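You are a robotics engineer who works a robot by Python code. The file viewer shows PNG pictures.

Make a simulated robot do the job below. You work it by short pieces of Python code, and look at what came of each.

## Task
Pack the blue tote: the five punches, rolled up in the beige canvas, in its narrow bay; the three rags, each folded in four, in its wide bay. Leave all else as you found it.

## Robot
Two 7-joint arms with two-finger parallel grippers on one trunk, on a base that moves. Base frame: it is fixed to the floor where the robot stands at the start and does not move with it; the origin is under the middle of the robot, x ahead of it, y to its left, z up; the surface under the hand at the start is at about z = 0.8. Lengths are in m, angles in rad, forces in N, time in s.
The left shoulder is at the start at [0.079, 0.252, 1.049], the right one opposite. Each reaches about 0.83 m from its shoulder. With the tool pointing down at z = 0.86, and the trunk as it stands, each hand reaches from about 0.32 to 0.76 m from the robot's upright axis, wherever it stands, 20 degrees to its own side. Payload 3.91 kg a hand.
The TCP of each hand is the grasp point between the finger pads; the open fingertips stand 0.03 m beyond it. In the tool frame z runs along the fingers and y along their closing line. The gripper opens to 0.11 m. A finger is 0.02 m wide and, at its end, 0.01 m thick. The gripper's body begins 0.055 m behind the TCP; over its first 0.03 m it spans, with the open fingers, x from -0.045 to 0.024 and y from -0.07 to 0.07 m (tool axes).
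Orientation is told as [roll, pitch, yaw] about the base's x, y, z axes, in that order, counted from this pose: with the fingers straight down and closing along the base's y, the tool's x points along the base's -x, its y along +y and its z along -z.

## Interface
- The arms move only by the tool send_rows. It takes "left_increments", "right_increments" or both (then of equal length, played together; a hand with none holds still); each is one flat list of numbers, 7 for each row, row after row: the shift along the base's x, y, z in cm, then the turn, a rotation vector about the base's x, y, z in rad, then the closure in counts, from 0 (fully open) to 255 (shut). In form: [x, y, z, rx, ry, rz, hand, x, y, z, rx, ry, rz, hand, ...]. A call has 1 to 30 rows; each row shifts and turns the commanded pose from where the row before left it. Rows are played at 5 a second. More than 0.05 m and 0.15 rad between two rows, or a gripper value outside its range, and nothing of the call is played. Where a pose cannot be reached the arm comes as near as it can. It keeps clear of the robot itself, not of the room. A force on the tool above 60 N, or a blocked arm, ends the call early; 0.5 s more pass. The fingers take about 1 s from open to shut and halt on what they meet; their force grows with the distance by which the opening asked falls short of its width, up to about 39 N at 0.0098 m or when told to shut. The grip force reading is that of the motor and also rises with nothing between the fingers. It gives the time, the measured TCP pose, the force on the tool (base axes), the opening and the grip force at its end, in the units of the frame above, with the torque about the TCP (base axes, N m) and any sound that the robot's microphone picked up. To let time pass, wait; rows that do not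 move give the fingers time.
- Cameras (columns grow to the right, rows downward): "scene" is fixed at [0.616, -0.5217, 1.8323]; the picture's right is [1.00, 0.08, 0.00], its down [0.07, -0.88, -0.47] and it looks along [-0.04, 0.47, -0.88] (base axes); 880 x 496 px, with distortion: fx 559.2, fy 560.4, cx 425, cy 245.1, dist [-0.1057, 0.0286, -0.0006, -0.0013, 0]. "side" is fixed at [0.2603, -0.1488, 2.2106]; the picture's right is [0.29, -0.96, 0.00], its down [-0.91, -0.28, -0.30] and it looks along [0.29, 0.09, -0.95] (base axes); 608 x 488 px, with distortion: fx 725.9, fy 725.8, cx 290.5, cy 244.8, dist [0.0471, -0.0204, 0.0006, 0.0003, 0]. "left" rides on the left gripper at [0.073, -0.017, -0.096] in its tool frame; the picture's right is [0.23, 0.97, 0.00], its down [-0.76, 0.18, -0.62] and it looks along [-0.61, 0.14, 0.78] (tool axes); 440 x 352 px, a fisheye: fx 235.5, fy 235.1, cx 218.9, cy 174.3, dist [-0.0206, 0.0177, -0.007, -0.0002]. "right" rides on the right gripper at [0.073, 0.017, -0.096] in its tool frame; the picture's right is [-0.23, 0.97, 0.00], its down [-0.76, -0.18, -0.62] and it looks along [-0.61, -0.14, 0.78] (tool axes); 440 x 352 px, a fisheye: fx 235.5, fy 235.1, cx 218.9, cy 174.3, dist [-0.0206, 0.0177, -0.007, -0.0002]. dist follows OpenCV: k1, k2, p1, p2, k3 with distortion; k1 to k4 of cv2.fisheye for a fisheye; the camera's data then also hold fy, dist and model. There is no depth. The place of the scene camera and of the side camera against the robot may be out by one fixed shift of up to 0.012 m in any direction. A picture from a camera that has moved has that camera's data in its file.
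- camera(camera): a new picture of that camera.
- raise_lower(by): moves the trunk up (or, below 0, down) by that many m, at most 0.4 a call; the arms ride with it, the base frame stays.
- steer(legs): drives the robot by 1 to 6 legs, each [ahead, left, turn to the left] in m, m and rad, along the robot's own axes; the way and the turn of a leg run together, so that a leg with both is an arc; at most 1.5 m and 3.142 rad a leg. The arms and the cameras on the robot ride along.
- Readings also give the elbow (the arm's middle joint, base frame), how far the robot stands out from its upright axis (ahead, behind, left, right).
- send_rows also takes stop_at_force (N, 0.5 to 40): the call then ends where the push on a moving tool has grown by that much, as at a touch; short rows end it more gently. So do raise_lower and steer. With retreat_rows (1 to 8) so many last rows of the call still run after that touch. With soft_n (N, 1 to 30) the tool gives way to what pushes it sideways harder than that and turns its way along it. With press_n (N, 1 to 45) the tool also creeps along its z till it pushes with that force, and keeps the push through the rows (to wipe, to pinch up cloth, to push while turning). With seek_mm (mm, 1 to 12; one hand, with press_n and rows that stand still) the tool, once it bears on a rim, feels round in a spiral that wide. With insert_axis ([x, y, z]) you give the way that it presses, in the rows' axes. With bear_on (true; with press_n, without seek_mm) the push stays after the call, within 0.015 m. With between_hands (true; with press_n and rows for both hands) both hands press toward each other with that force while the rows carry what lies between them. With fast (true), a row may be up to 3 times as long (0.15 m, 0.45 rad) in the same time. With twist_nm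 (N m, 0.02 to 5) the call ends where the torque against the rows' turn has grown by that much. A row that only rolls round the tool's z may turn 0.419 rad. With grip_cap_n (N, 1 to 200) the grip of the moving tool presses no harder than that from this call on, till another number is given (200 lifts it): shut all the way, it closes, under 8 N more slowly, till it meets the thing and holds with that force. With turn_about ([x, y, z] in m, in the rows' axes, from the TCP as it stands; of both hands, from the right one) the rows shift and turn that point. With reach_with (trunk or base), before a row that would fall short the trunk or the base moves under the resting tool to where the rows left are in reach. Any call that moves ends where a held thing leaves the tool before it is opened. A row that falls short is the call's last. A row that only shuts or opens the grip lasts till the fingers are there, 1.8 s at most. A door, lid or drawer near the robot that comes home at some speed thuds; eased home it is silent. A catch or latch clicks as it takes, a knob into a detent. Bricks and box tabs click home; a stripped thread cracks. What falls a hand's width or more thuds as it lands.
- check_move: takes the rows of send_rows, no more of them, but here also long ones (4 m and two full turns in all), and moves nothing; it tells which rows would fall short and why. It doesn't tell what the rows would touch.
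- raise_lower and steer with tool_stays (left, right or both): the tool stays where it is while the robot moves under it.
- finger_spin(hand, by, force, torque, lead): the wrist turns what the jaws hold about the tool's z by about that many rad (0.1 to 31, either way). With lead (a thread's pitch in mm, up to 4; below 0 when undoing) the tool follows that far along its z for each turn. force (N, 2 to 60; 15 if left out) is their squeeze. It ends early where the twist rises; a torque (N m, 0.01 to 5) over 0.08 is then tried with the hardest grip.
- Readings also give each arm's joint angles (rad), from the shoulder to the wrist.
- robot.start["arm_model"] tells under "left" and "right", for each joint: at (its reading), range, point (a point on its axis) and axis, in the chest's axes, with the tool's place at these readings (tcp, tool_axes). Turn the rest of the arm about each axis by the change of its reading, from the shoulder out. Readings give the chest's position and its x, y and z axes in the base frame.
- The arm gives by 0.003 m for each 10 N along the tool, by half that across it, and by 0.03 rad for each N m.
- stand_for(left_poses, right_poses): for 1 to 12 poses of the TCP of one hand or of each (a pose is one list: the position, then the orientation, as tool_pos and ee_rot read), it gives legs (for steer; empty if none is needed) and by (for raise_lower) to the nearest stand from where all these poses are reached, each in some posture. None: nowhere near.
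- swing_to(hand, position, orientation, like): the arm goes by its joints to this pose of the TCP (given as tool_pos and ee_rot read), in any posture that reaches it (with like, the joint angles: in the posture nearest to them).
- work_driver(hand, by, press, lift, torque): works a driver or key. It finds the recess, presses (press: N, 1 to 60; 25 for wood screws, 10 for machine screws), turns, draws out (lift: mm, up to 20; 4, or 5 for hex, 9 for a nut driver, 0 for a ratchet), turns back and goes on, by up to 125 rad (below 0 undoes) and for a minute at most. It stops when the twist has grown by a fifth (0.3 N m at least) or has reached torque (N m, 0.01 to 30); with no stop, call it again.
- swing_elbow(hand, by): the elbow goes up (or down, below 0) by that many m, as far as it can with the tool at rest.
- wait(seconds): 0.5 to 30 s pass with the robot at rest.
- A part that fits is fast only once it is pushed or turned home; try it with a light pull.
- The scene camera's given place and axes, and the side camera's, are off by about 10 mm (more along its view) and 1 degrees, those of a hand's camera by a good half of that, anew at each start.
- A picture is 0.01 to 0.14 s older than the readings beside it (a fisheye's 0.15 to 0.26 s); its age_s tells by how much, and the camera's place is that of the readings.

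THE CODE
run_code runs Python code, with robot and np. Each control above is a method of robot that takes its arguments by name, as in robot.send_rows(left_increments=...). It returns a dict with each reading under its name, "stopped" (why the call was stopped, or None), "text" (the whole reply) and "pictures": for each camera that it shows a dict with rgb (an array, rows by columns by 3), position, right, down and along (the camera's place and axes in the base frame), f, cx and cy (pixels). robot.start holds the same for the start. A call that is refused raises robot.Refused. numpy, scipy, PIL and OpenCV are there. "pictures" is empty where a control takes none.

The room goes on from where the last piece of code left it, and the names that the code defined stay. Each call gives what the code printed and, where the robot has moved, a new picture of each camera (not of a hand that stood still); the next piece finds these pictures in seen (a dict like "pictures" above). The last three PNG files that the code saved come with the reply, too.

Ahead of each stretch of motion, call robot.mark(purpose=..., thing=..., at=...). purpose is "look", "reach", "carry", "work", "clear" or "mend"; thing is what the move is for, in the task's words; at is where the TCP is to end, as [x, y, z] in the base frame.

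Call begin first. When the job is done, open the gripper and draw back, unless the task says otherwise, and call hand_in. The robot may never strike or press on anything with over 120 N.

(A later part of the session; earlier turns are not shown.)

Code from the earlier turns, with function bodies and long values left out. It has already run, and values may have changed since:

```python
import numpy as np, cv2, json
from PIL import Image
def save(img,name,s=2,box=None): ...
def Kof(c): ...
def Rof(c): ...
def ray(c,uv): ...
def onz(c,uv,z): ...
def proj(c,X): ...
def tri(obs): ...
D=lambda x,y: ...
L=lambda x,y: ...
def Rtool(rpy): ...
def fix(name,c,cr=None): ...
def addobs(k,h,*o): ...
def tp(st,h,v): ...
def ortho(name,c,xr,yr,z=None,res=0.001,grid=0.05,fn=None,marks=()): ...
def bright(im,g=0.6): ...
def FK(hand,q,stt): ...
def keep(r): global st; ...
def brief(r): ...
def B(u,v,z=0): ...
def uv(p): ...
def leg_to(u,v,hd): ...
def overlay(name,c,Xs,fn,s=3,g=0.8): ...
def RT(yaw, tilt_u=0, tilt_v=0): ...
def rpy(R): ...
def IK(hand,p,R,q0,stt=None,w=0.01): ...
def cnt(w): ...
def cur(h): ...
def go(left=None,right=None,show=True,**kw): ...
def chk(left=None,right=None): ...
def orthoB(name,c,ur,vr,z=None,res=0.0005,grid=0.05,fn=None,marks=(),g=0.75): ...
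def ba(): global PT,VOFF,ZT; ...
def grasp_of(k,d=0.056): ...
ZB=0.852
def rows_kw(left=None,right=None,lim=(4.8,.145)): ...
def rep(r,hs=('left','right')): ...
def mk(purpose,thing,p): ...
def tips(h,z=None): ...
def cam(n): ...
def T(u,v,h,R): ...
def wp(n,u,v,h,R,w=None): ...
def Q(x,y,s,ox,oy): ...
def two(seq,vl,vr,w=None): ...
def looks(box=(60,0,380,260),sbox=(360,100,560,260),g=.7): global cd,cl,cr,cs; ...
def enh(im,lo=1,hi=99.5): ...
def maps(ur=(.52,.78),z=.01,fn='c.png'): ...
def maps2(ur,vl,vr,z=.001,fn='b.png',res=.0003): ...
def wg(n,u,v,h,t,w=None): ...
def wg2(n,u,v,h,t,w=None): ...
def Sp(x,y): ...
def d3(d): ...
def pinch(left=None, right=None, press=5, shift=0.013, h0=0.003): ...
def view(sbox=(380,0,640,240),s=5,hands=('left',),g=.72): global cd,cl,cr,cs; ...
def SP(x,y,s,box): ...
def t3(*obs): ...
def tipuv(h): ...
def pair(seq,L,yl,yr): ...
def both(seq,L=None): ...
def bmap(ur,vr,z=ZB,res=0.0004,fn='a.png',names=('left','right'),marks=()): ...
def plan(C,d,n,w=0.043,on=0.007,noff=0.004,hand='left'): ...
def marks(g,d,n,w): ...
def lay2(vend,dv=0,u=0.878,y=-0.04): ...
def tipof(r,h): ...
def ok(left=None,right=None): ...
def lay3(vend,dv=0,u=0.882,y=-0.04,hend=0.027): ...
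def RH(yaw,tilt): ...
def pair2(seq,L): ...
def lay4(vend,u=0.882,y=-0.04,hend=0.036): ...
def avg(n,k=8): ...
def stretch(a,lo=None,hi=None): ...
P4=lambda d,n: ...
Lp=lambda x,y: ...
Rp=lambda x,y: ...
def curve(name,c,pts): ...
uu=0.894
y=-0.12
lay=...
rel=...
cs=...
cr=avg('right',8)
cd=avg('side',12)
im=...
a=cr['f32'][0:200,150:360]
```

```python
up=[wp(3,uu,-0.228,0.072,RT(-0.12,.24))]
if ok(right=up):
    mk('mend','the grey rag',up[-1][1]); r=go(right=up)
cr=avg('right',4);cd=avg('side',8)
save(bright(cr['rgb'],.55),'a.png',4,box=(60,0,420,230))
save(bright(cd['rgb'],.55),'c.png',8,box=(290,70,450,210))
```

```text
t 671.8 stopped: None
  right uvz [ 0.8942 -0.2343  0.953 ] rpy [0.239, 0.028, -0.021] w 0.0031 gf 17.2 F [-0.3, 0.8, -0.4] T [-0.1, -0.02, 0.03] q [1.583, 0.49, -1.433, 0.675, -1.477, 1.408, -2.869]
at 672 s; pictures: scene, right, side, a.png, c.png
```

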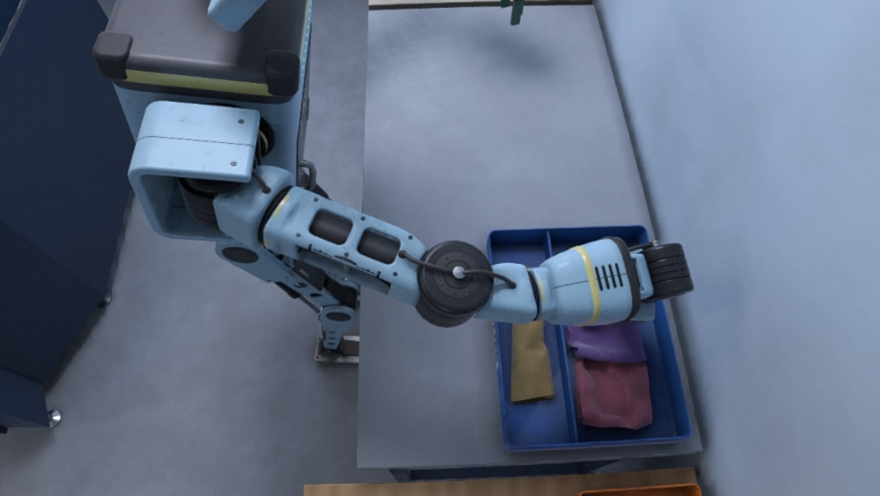

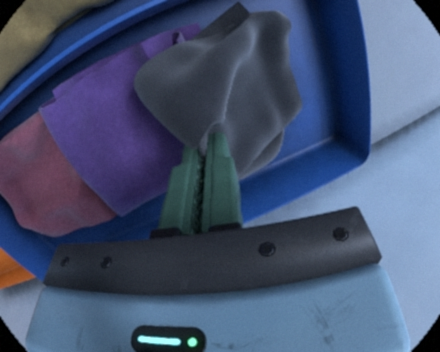

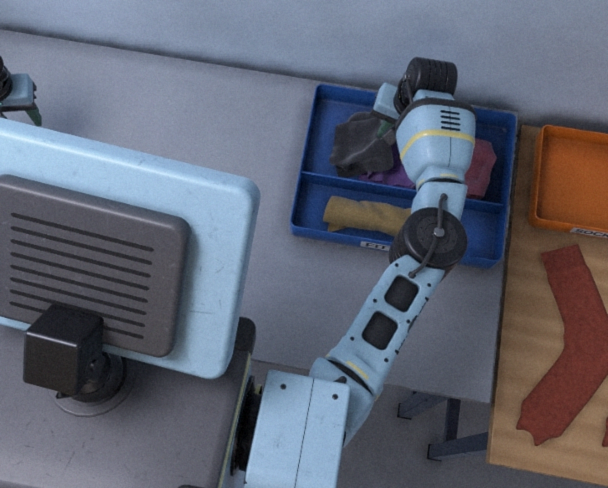

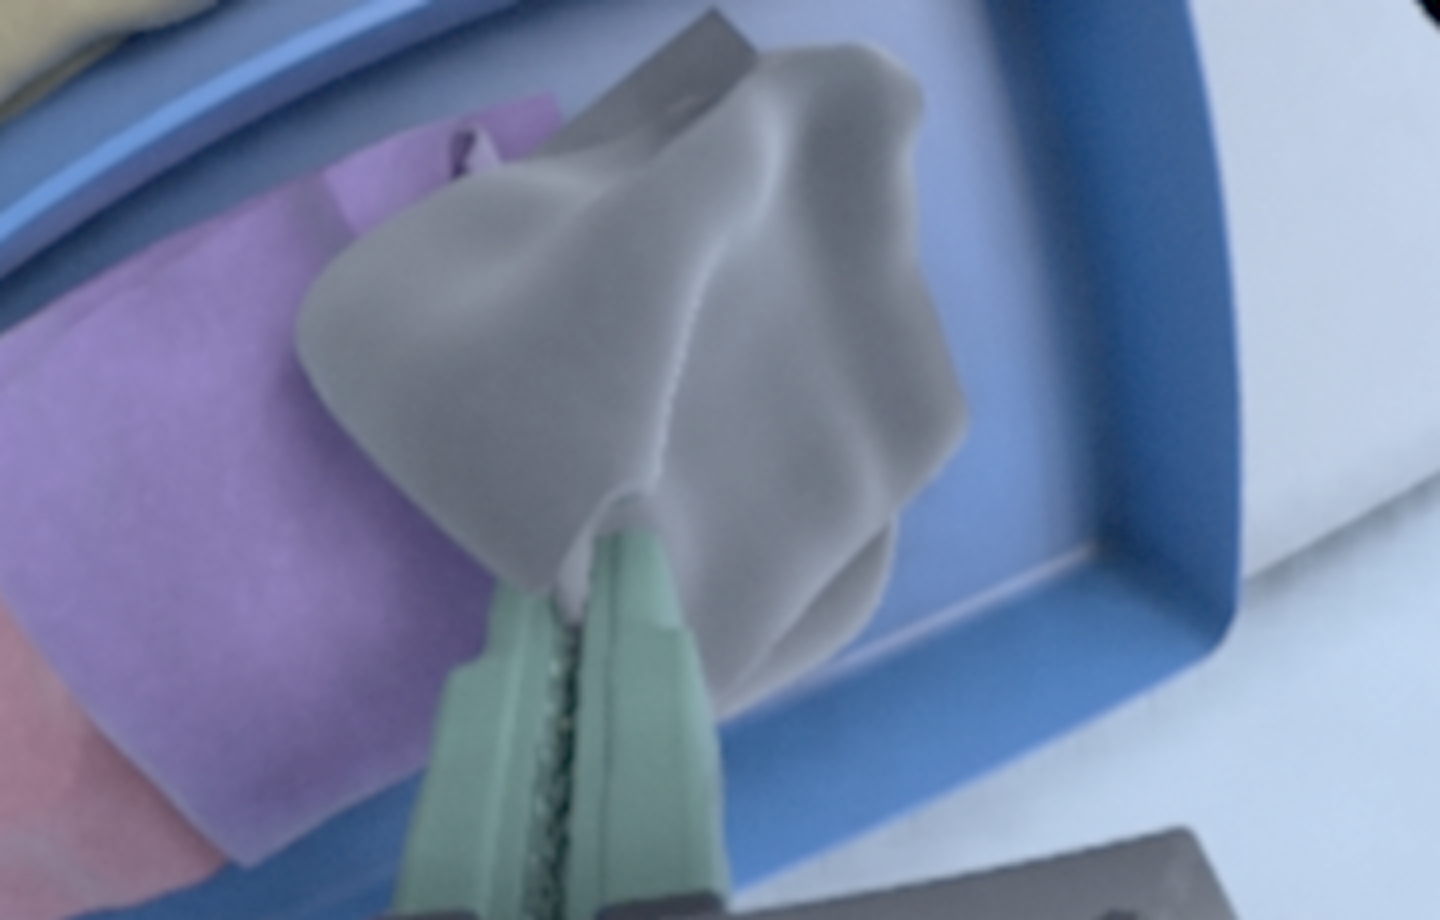

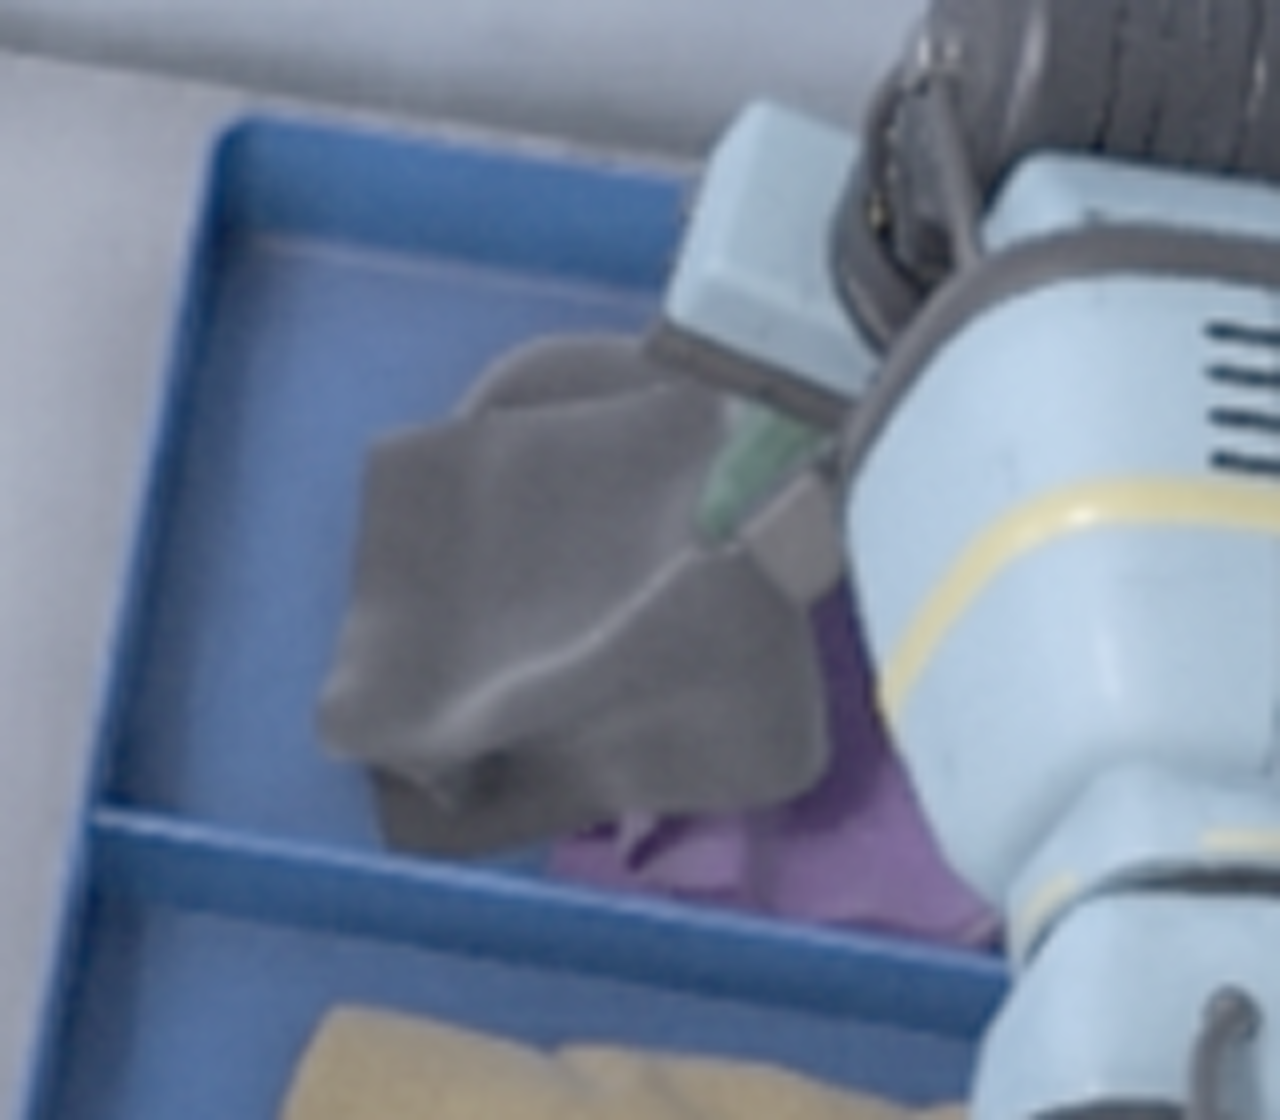

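```python
up=[wp(3,uu,-0.196,0.103,RT(-0.12,.20))]
if ok(right=up):
    mk('mend','the grey rag',up[-1][1]); r=go(right=up)
cr=avg('right',4);cd=avg('side',8)
save(bright(cr['rgb'],.55),'a.png',4,box=(60,0,420,230))
save(bright(cd['rgb'],.55),'c.png',8,box=(290,70,450,210))
```

```text
t 672.9 stopped: None
  right uvz [ 0.8939 -0.2026  0.9851] rpy [0.195, 0.023, -0.023] w 0.0031 gf 16.9 F [-0.2, 0.4, 0.0] T [-0.07, 0.01, 0.04] q [1.639, 0.485, -1.454, 0.796, -1.51, 1.447, -2.728]
at 673 s; pictures: scene, right, side, a.png, c.png
```

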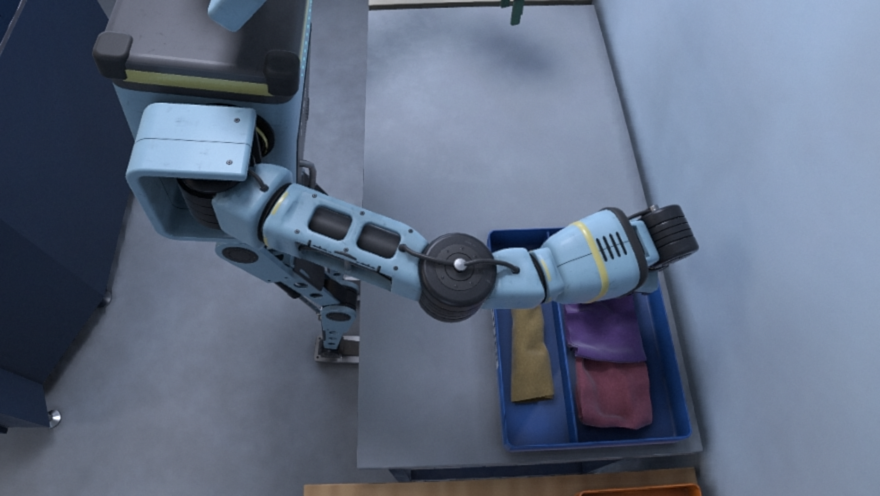

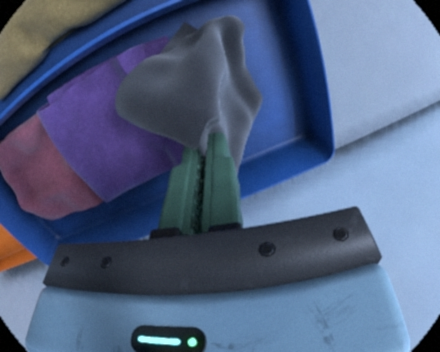

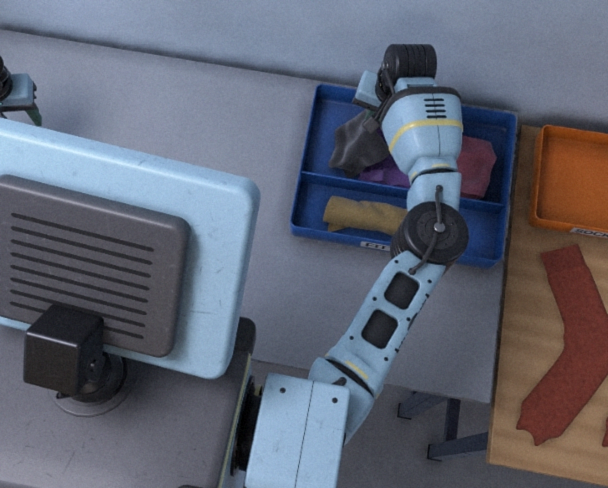

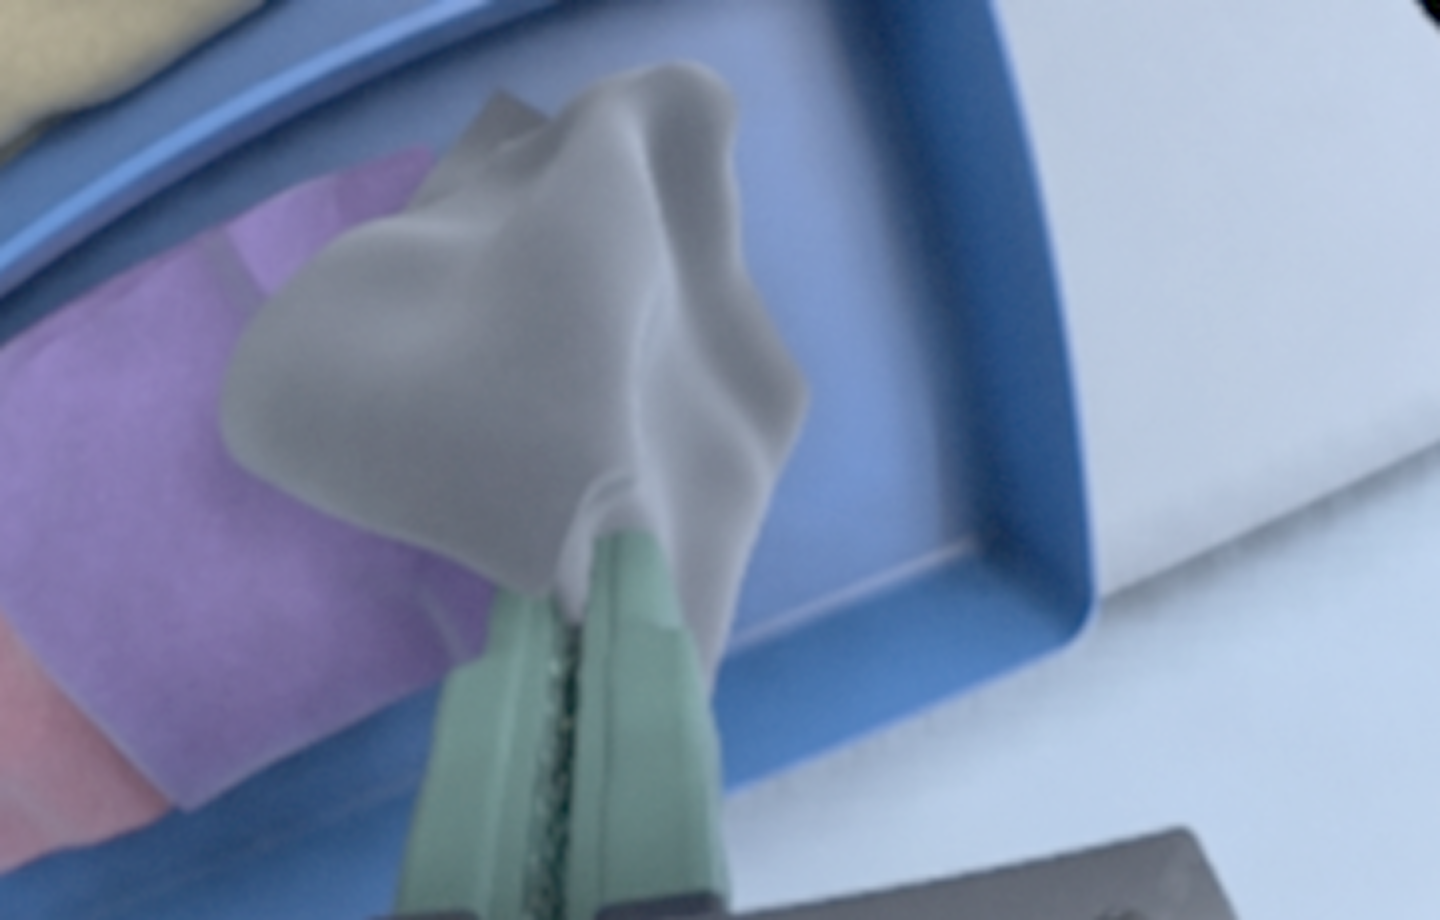

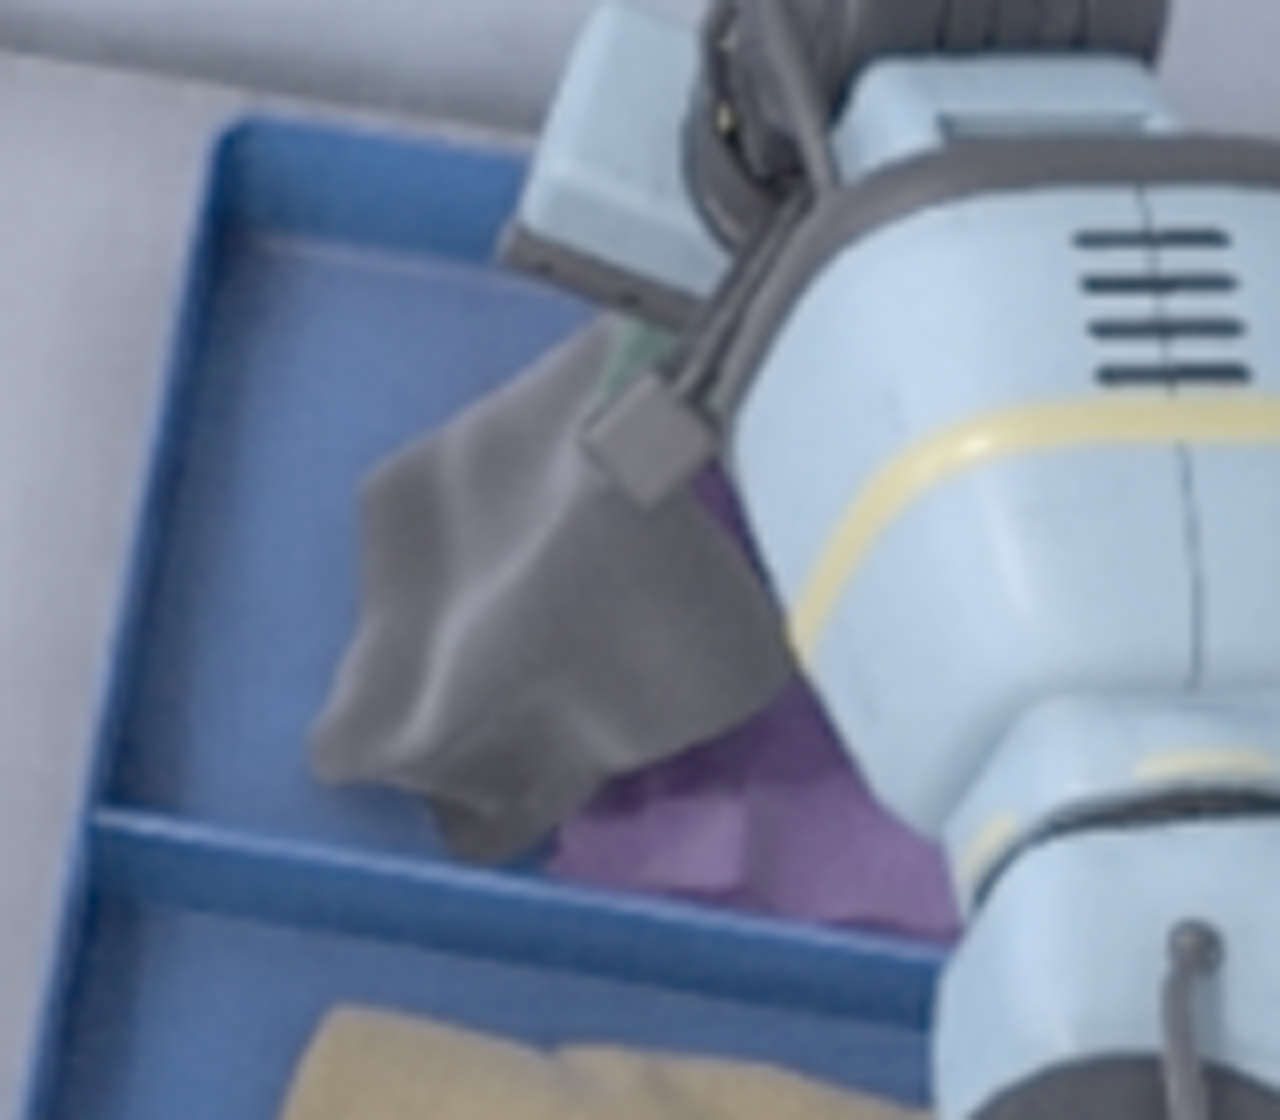

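```python
dn=[wp(3,0.886,-0.230,0.076,RT(-0.15,.22)),wp(4,0.903,-0.228,0.033,RT(-0.16,.25))]
if ok(right=dn):
    mk('carry','the grey rag',dn[-1][1]); r=go(right=dn)
cr=avg('right',4);cd=avg('side',8)
save(bright(cr['rgb'],.55),'a.png',4,box=(60,0,420,230))
im=np.hstack([orthoB('right',cr,(0.79,0.99),(-0.29,-0.07),z=ZB+0.018,res=0.00028,grid=0.02,g=.55),orthoB('side',cd,(0.79,0.99),(-0.29,-0.07),z=ZB+0.015,res=0.00028,grid=0.02,g=.55)])
Image.fromarray(im).save('b.png')
```

```text
t 675.3 stopped: None
  right uvz [ 0.9019 -0.235   0.9136] rpy [0.246, 0.036, -0.047] w 0.0031 gf 17.2 F [-0.7, 0.0, 0.4] T [-0.03, -0.06, 0.01] q [1.539, 0.354, -1.417, 0.391, -1.466, 1.372, -3.004]
at 675 s; pictures: scene, right, side, a.png, b.png
```

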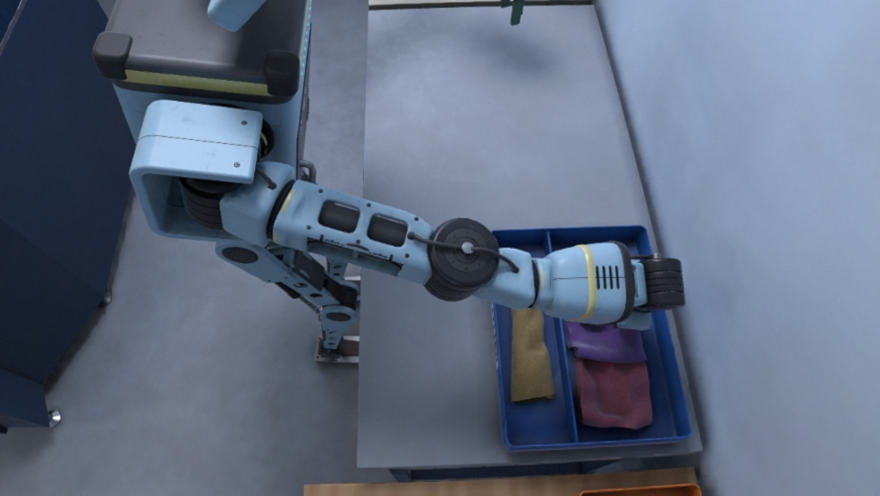

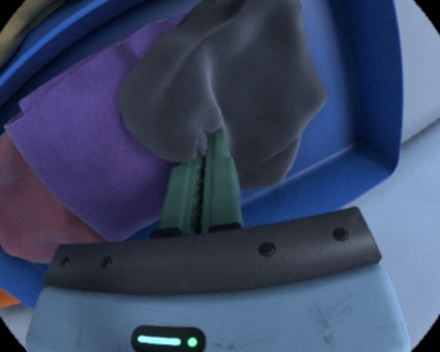

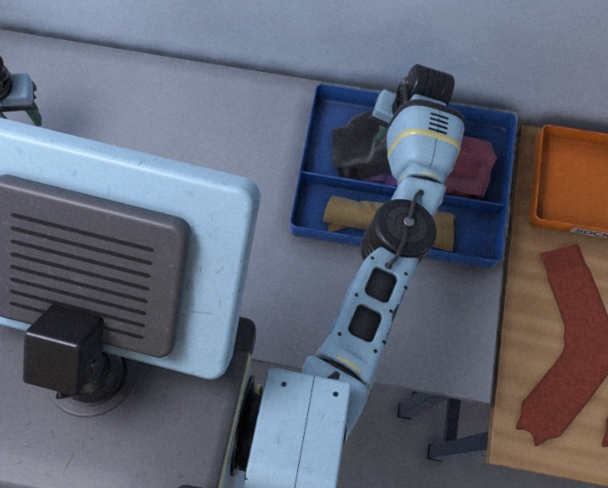

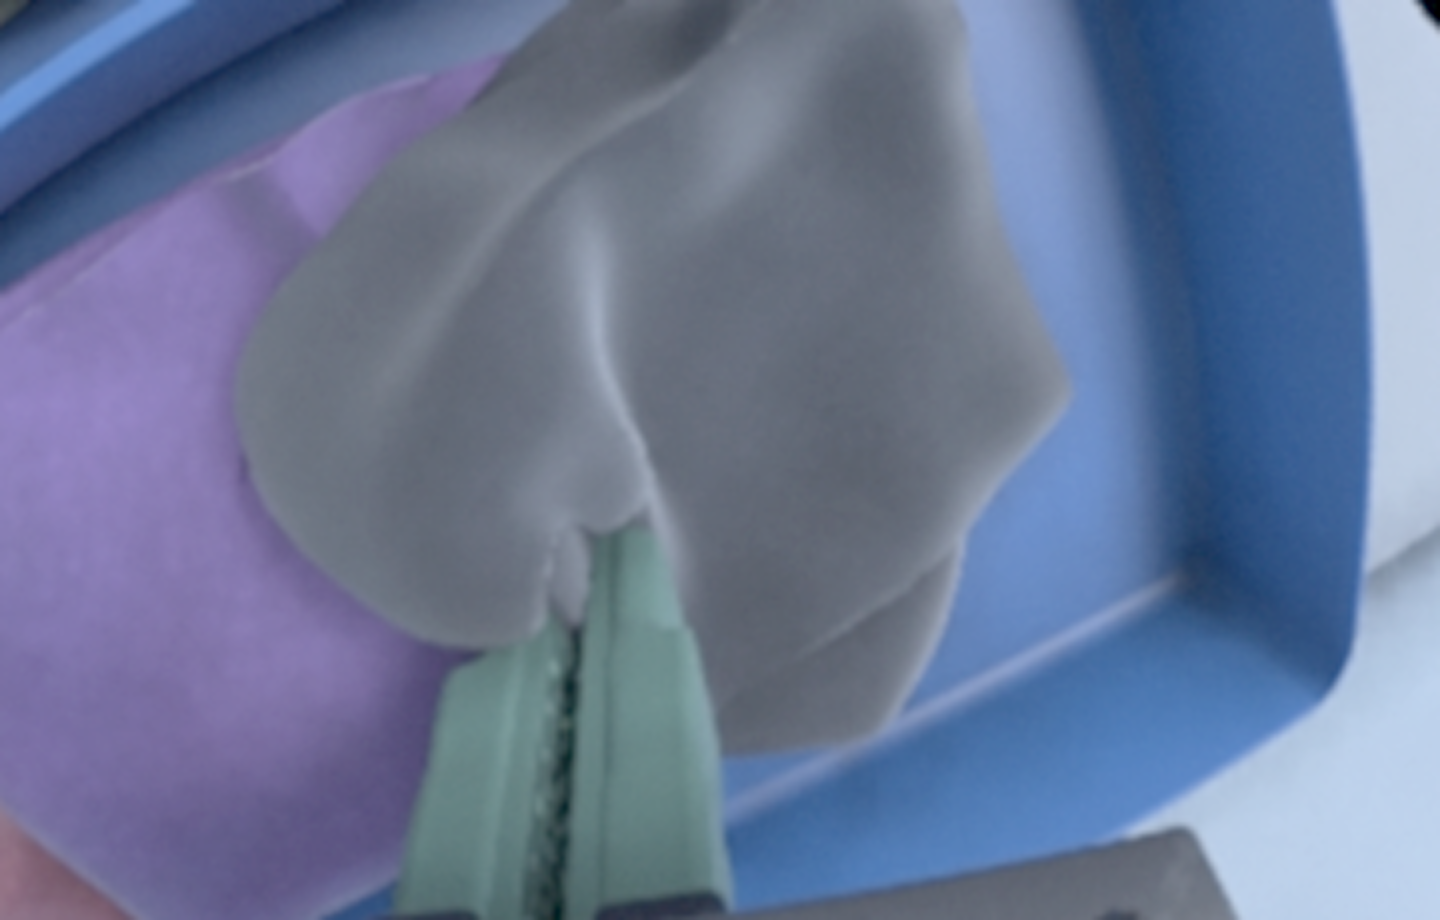

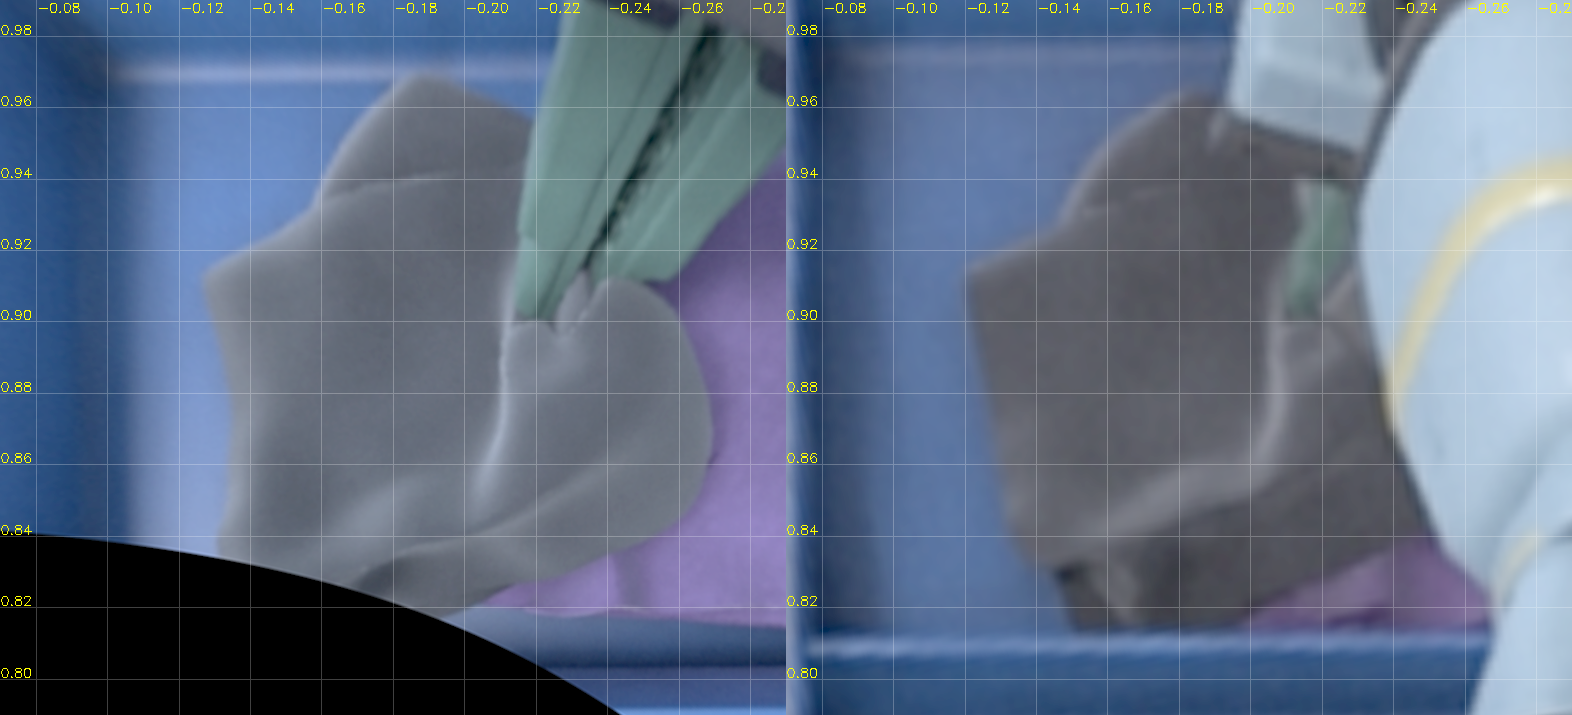

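```python
out=[wp(3,0.892,-0.195,0.10,RT(-0.12,.2)),wp(3,0.886,-0.125,0.18,RT(-0.08,.1)),wp(3,0.886,-0.015,0.185,RT(-0.05,0.05))]
comb=[wp(2,0.888,-0.03,0.14,RT(-0.06,.12)),wp(2,0.889,-0.085,0.118,RT(-0.07,.22)),wp(3,0.890,-0.14,0.085,RT(-0.08,.27)),wp(3,0.890,-0.175,0.070,RT(-0.09,.27))]
fin=[wp(3,0.890,-0.215,0.058,RT(-0.1,.26)),wp(3,0.892,-0.228,0.033,RT(-0.11,.25))]
if ok(right=out+comb+fin):
    mk('mend','the grey rag',comb[-1][1]); r=go(right=out+comb)
    cr=cam('right');cd=avg('side',3)
    save(bright(cr['rgb'],.55),'a.png',4,box=(60,0,420,230))
    save(bright(cd['rgb'],.55),'c.png',8,box=(270,70,430,210))
```

```text
t 679.5 stopped: None
  right uvz [ 0.8912 -0.1842  0.9507] rpy [0.271, 0.031, 0.01] w 0.0031 gf 16.3 F [0.0, 0.6, 0.1] T [-0.12, 0.02, 0.02] q [1.531, 0.45, -1.311, 0.757, -1.571, 1.428, -2.789]
at 680 s; pictures: scene, right, side, a.png, c.png
```

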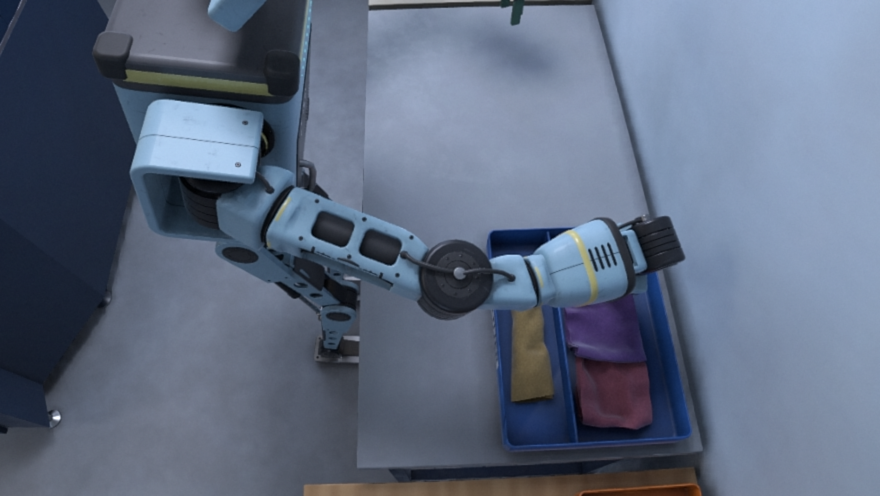

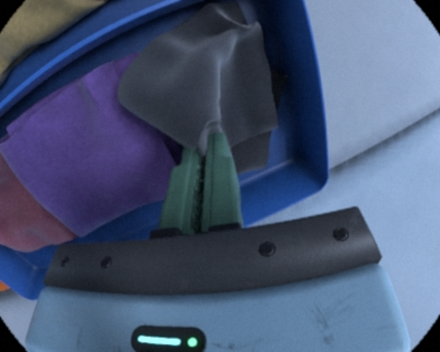

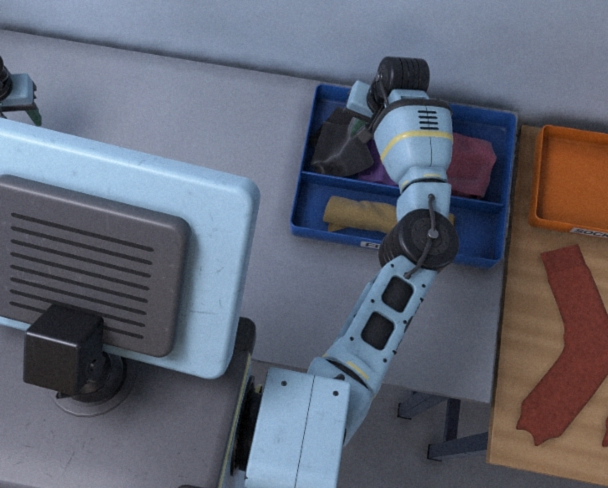

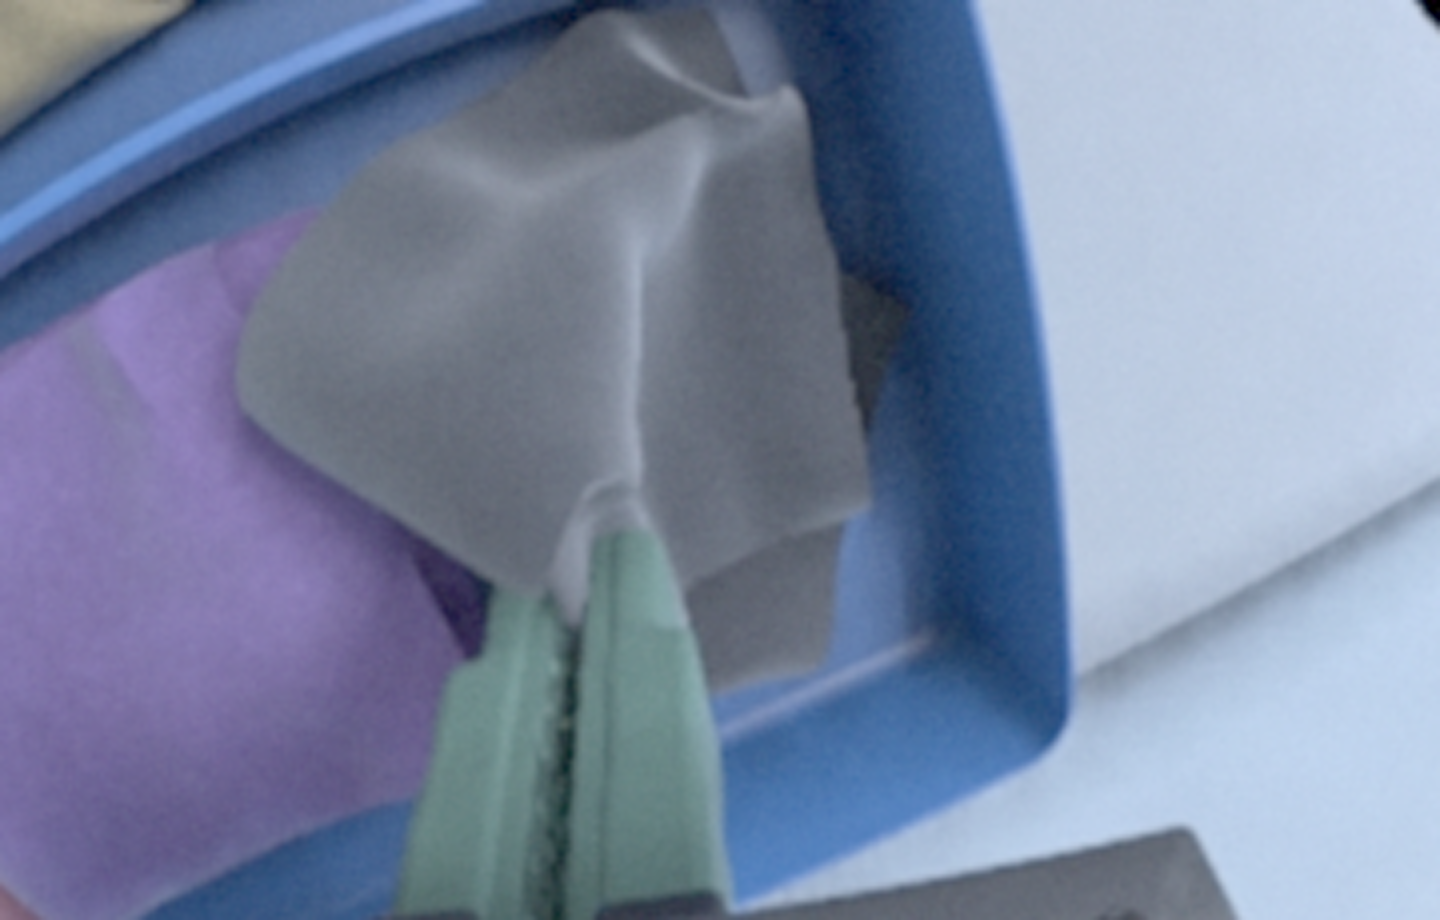

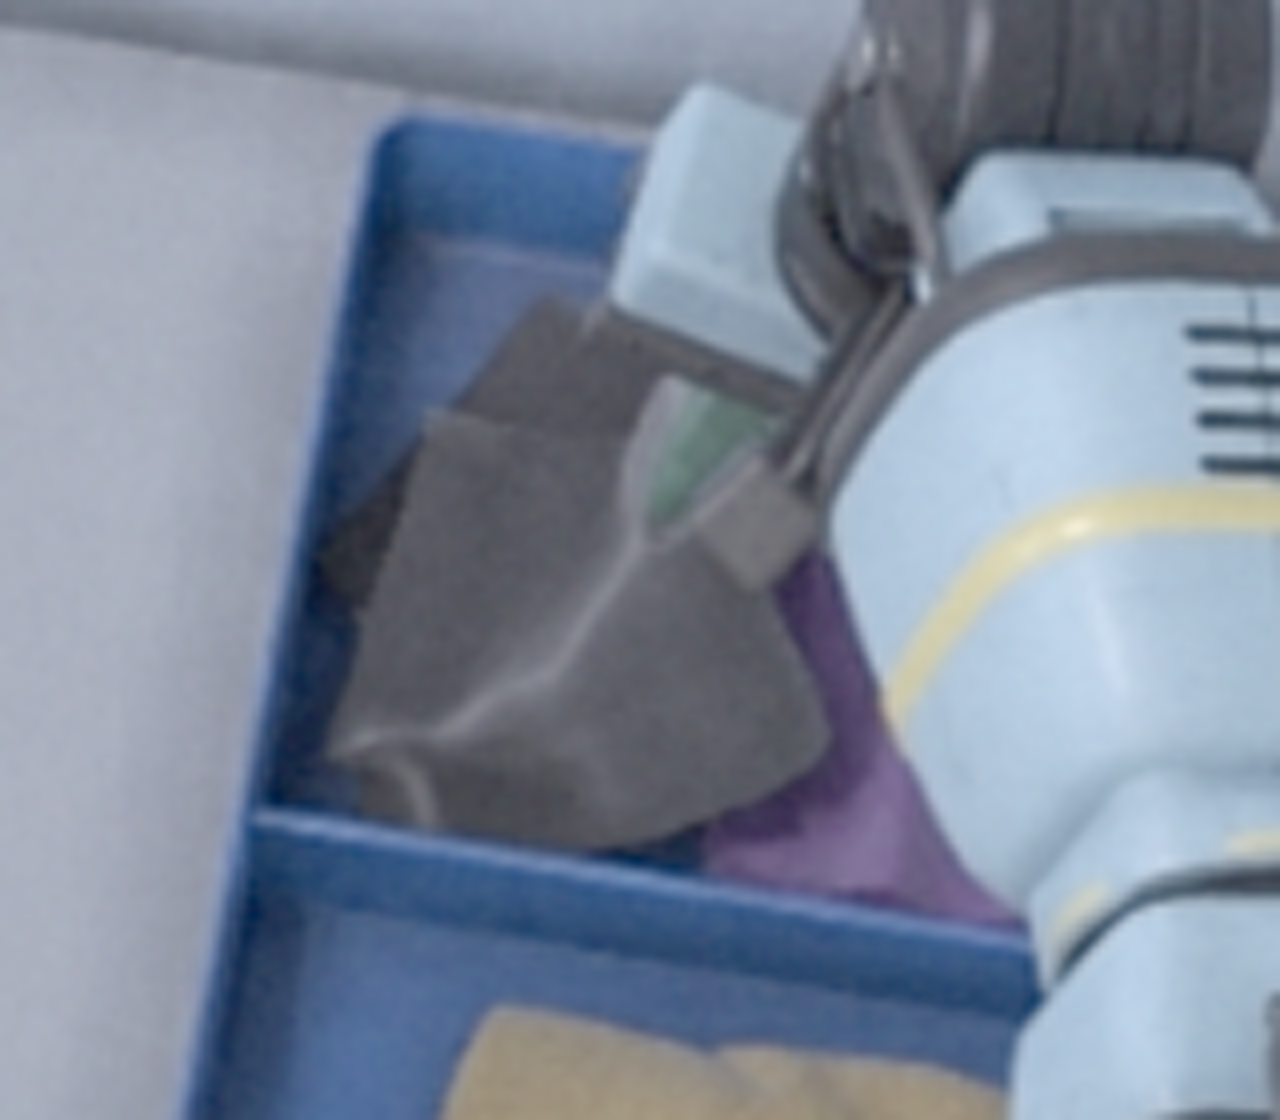

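```python
cr=avg('right',4);cd=avg('side',10)
Rp=lambda x,y: SP(x,y,4,(60,0)); Dp=lambda x,y: SP(x,y,8,(270,70))
for nme,a,b in [('top far',(870,503),(430,410)),('low far',(825,668),(548,295)),('low near',(910,305),(315,560)),('bulge',(795,88),(328,758))]:
    X,e=t3(('right',cr,Rp(*a)),('side',cd,Dp(*b))); print(nme,X-[0,0,ZB],e)
im=np.hstack([orthoB('right',cr,(0.79,0.99),(-0.27,-0.05),z=ZB+0.008,res=0.00028,grid=0.02,g=.45),orthoB('side',cd,(0.79,0.99),(-0.27,-0.05),z=ZB+0.005,res=0.00028,grid=0.02,g=.45)])
Image.fromarray(im).save('b.png')
save(bright(cr['rgb'],.45),'a.png',7,box=(110,0,320,190))
```

```text
top far [ 0.9362 -0.0984 -0.0013] 0.4
low far [ 0.9685 -0.1242  0.0118] 1.5
low near [ 0.8882 -0.0768 -0.0001] 0.4
bulge [ 0.8315 -0.0915  0.0032] 1.6
at 680 s; pictures: b.png, a.png
```

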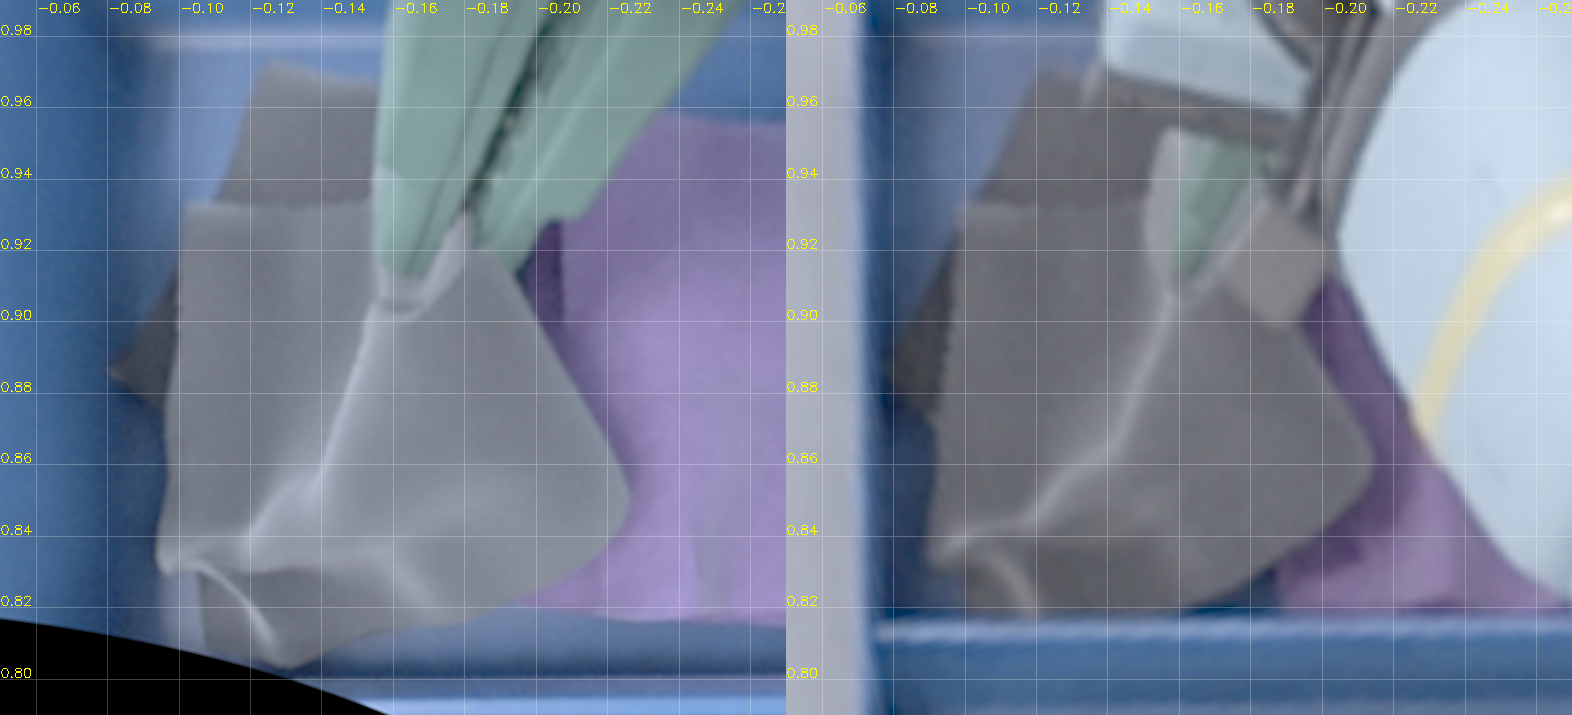

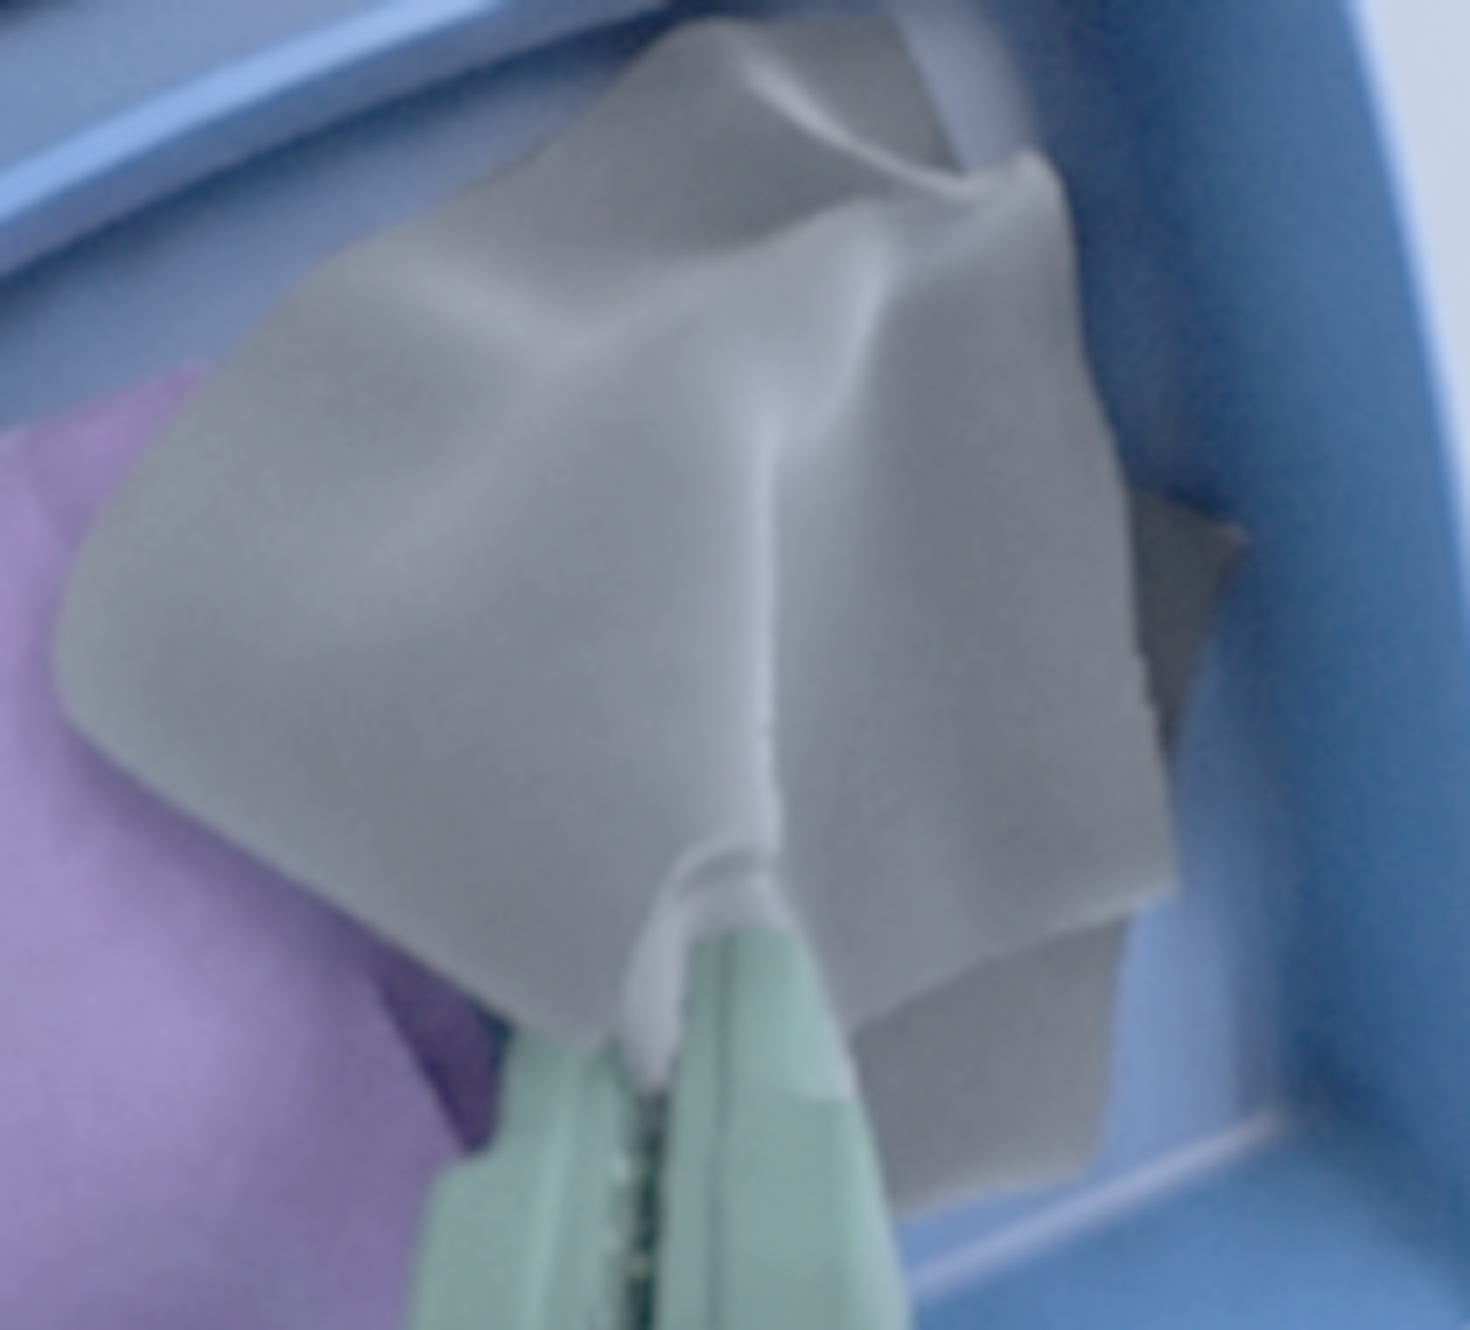

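```python
out=[wp(3,0.888,-0.14,0.13,RT(-0.12,.15)),wp(2,0.88,-0.11,0.185,RT(-0.3,.05)),wp(10,0.862,-0.03,0.195,RT(-1.7,0.0)),wp(11,0.864,-0.005,0.18,RT(-np.pi+0.0,0.12))]
comb=[wp(2,0.866,-0.03,0.14,RT(-np.pi,.18)),wp(2,0.866,-0.085,0.118,RT(-np.pi,.22)),wp(3,0.866,-0.14,0.085,RT(-np.pi,.25)),wp(3,0.866,-0.175,0.070,RT(-np.pi,.25))]
if ok(right=out):
    mk('mend','the grey rag',out[-1][1]); r=go(right=out)
    print(ok(right=comb+[wp(4,0.866,-0.228,0.03,RT(-np.pi,.35))]))
    cr=cam('right');cd=avg('side',3);cs=cam('scene')
    save(bright(cr['rgb'],.55),'a.png',4,box=(60,0,420,230))
    save(bright(cs['rgb'],.5),'b.png',8,box=(510,90,660,240))
    save(bright(cd['rgb'],.55),'c.png',8,box=(190,60,350,200))
```

```text
t 685.9 stopped: None
  right uvz [ 0.8638 -0.0078  1.0618] rpy [-0.122, 0.0, -3.04] w 0.0031 gf 17.2 F [-0.4, 0.5, -0.1] T [-0.08, -0.02, 0.05] q [1.691, 0.204, -1.304, 0.967, -1.705, 1.634, 0.744]
True
at 687 s; pictures: scene, right, side, a.png, b.png, c.png
```

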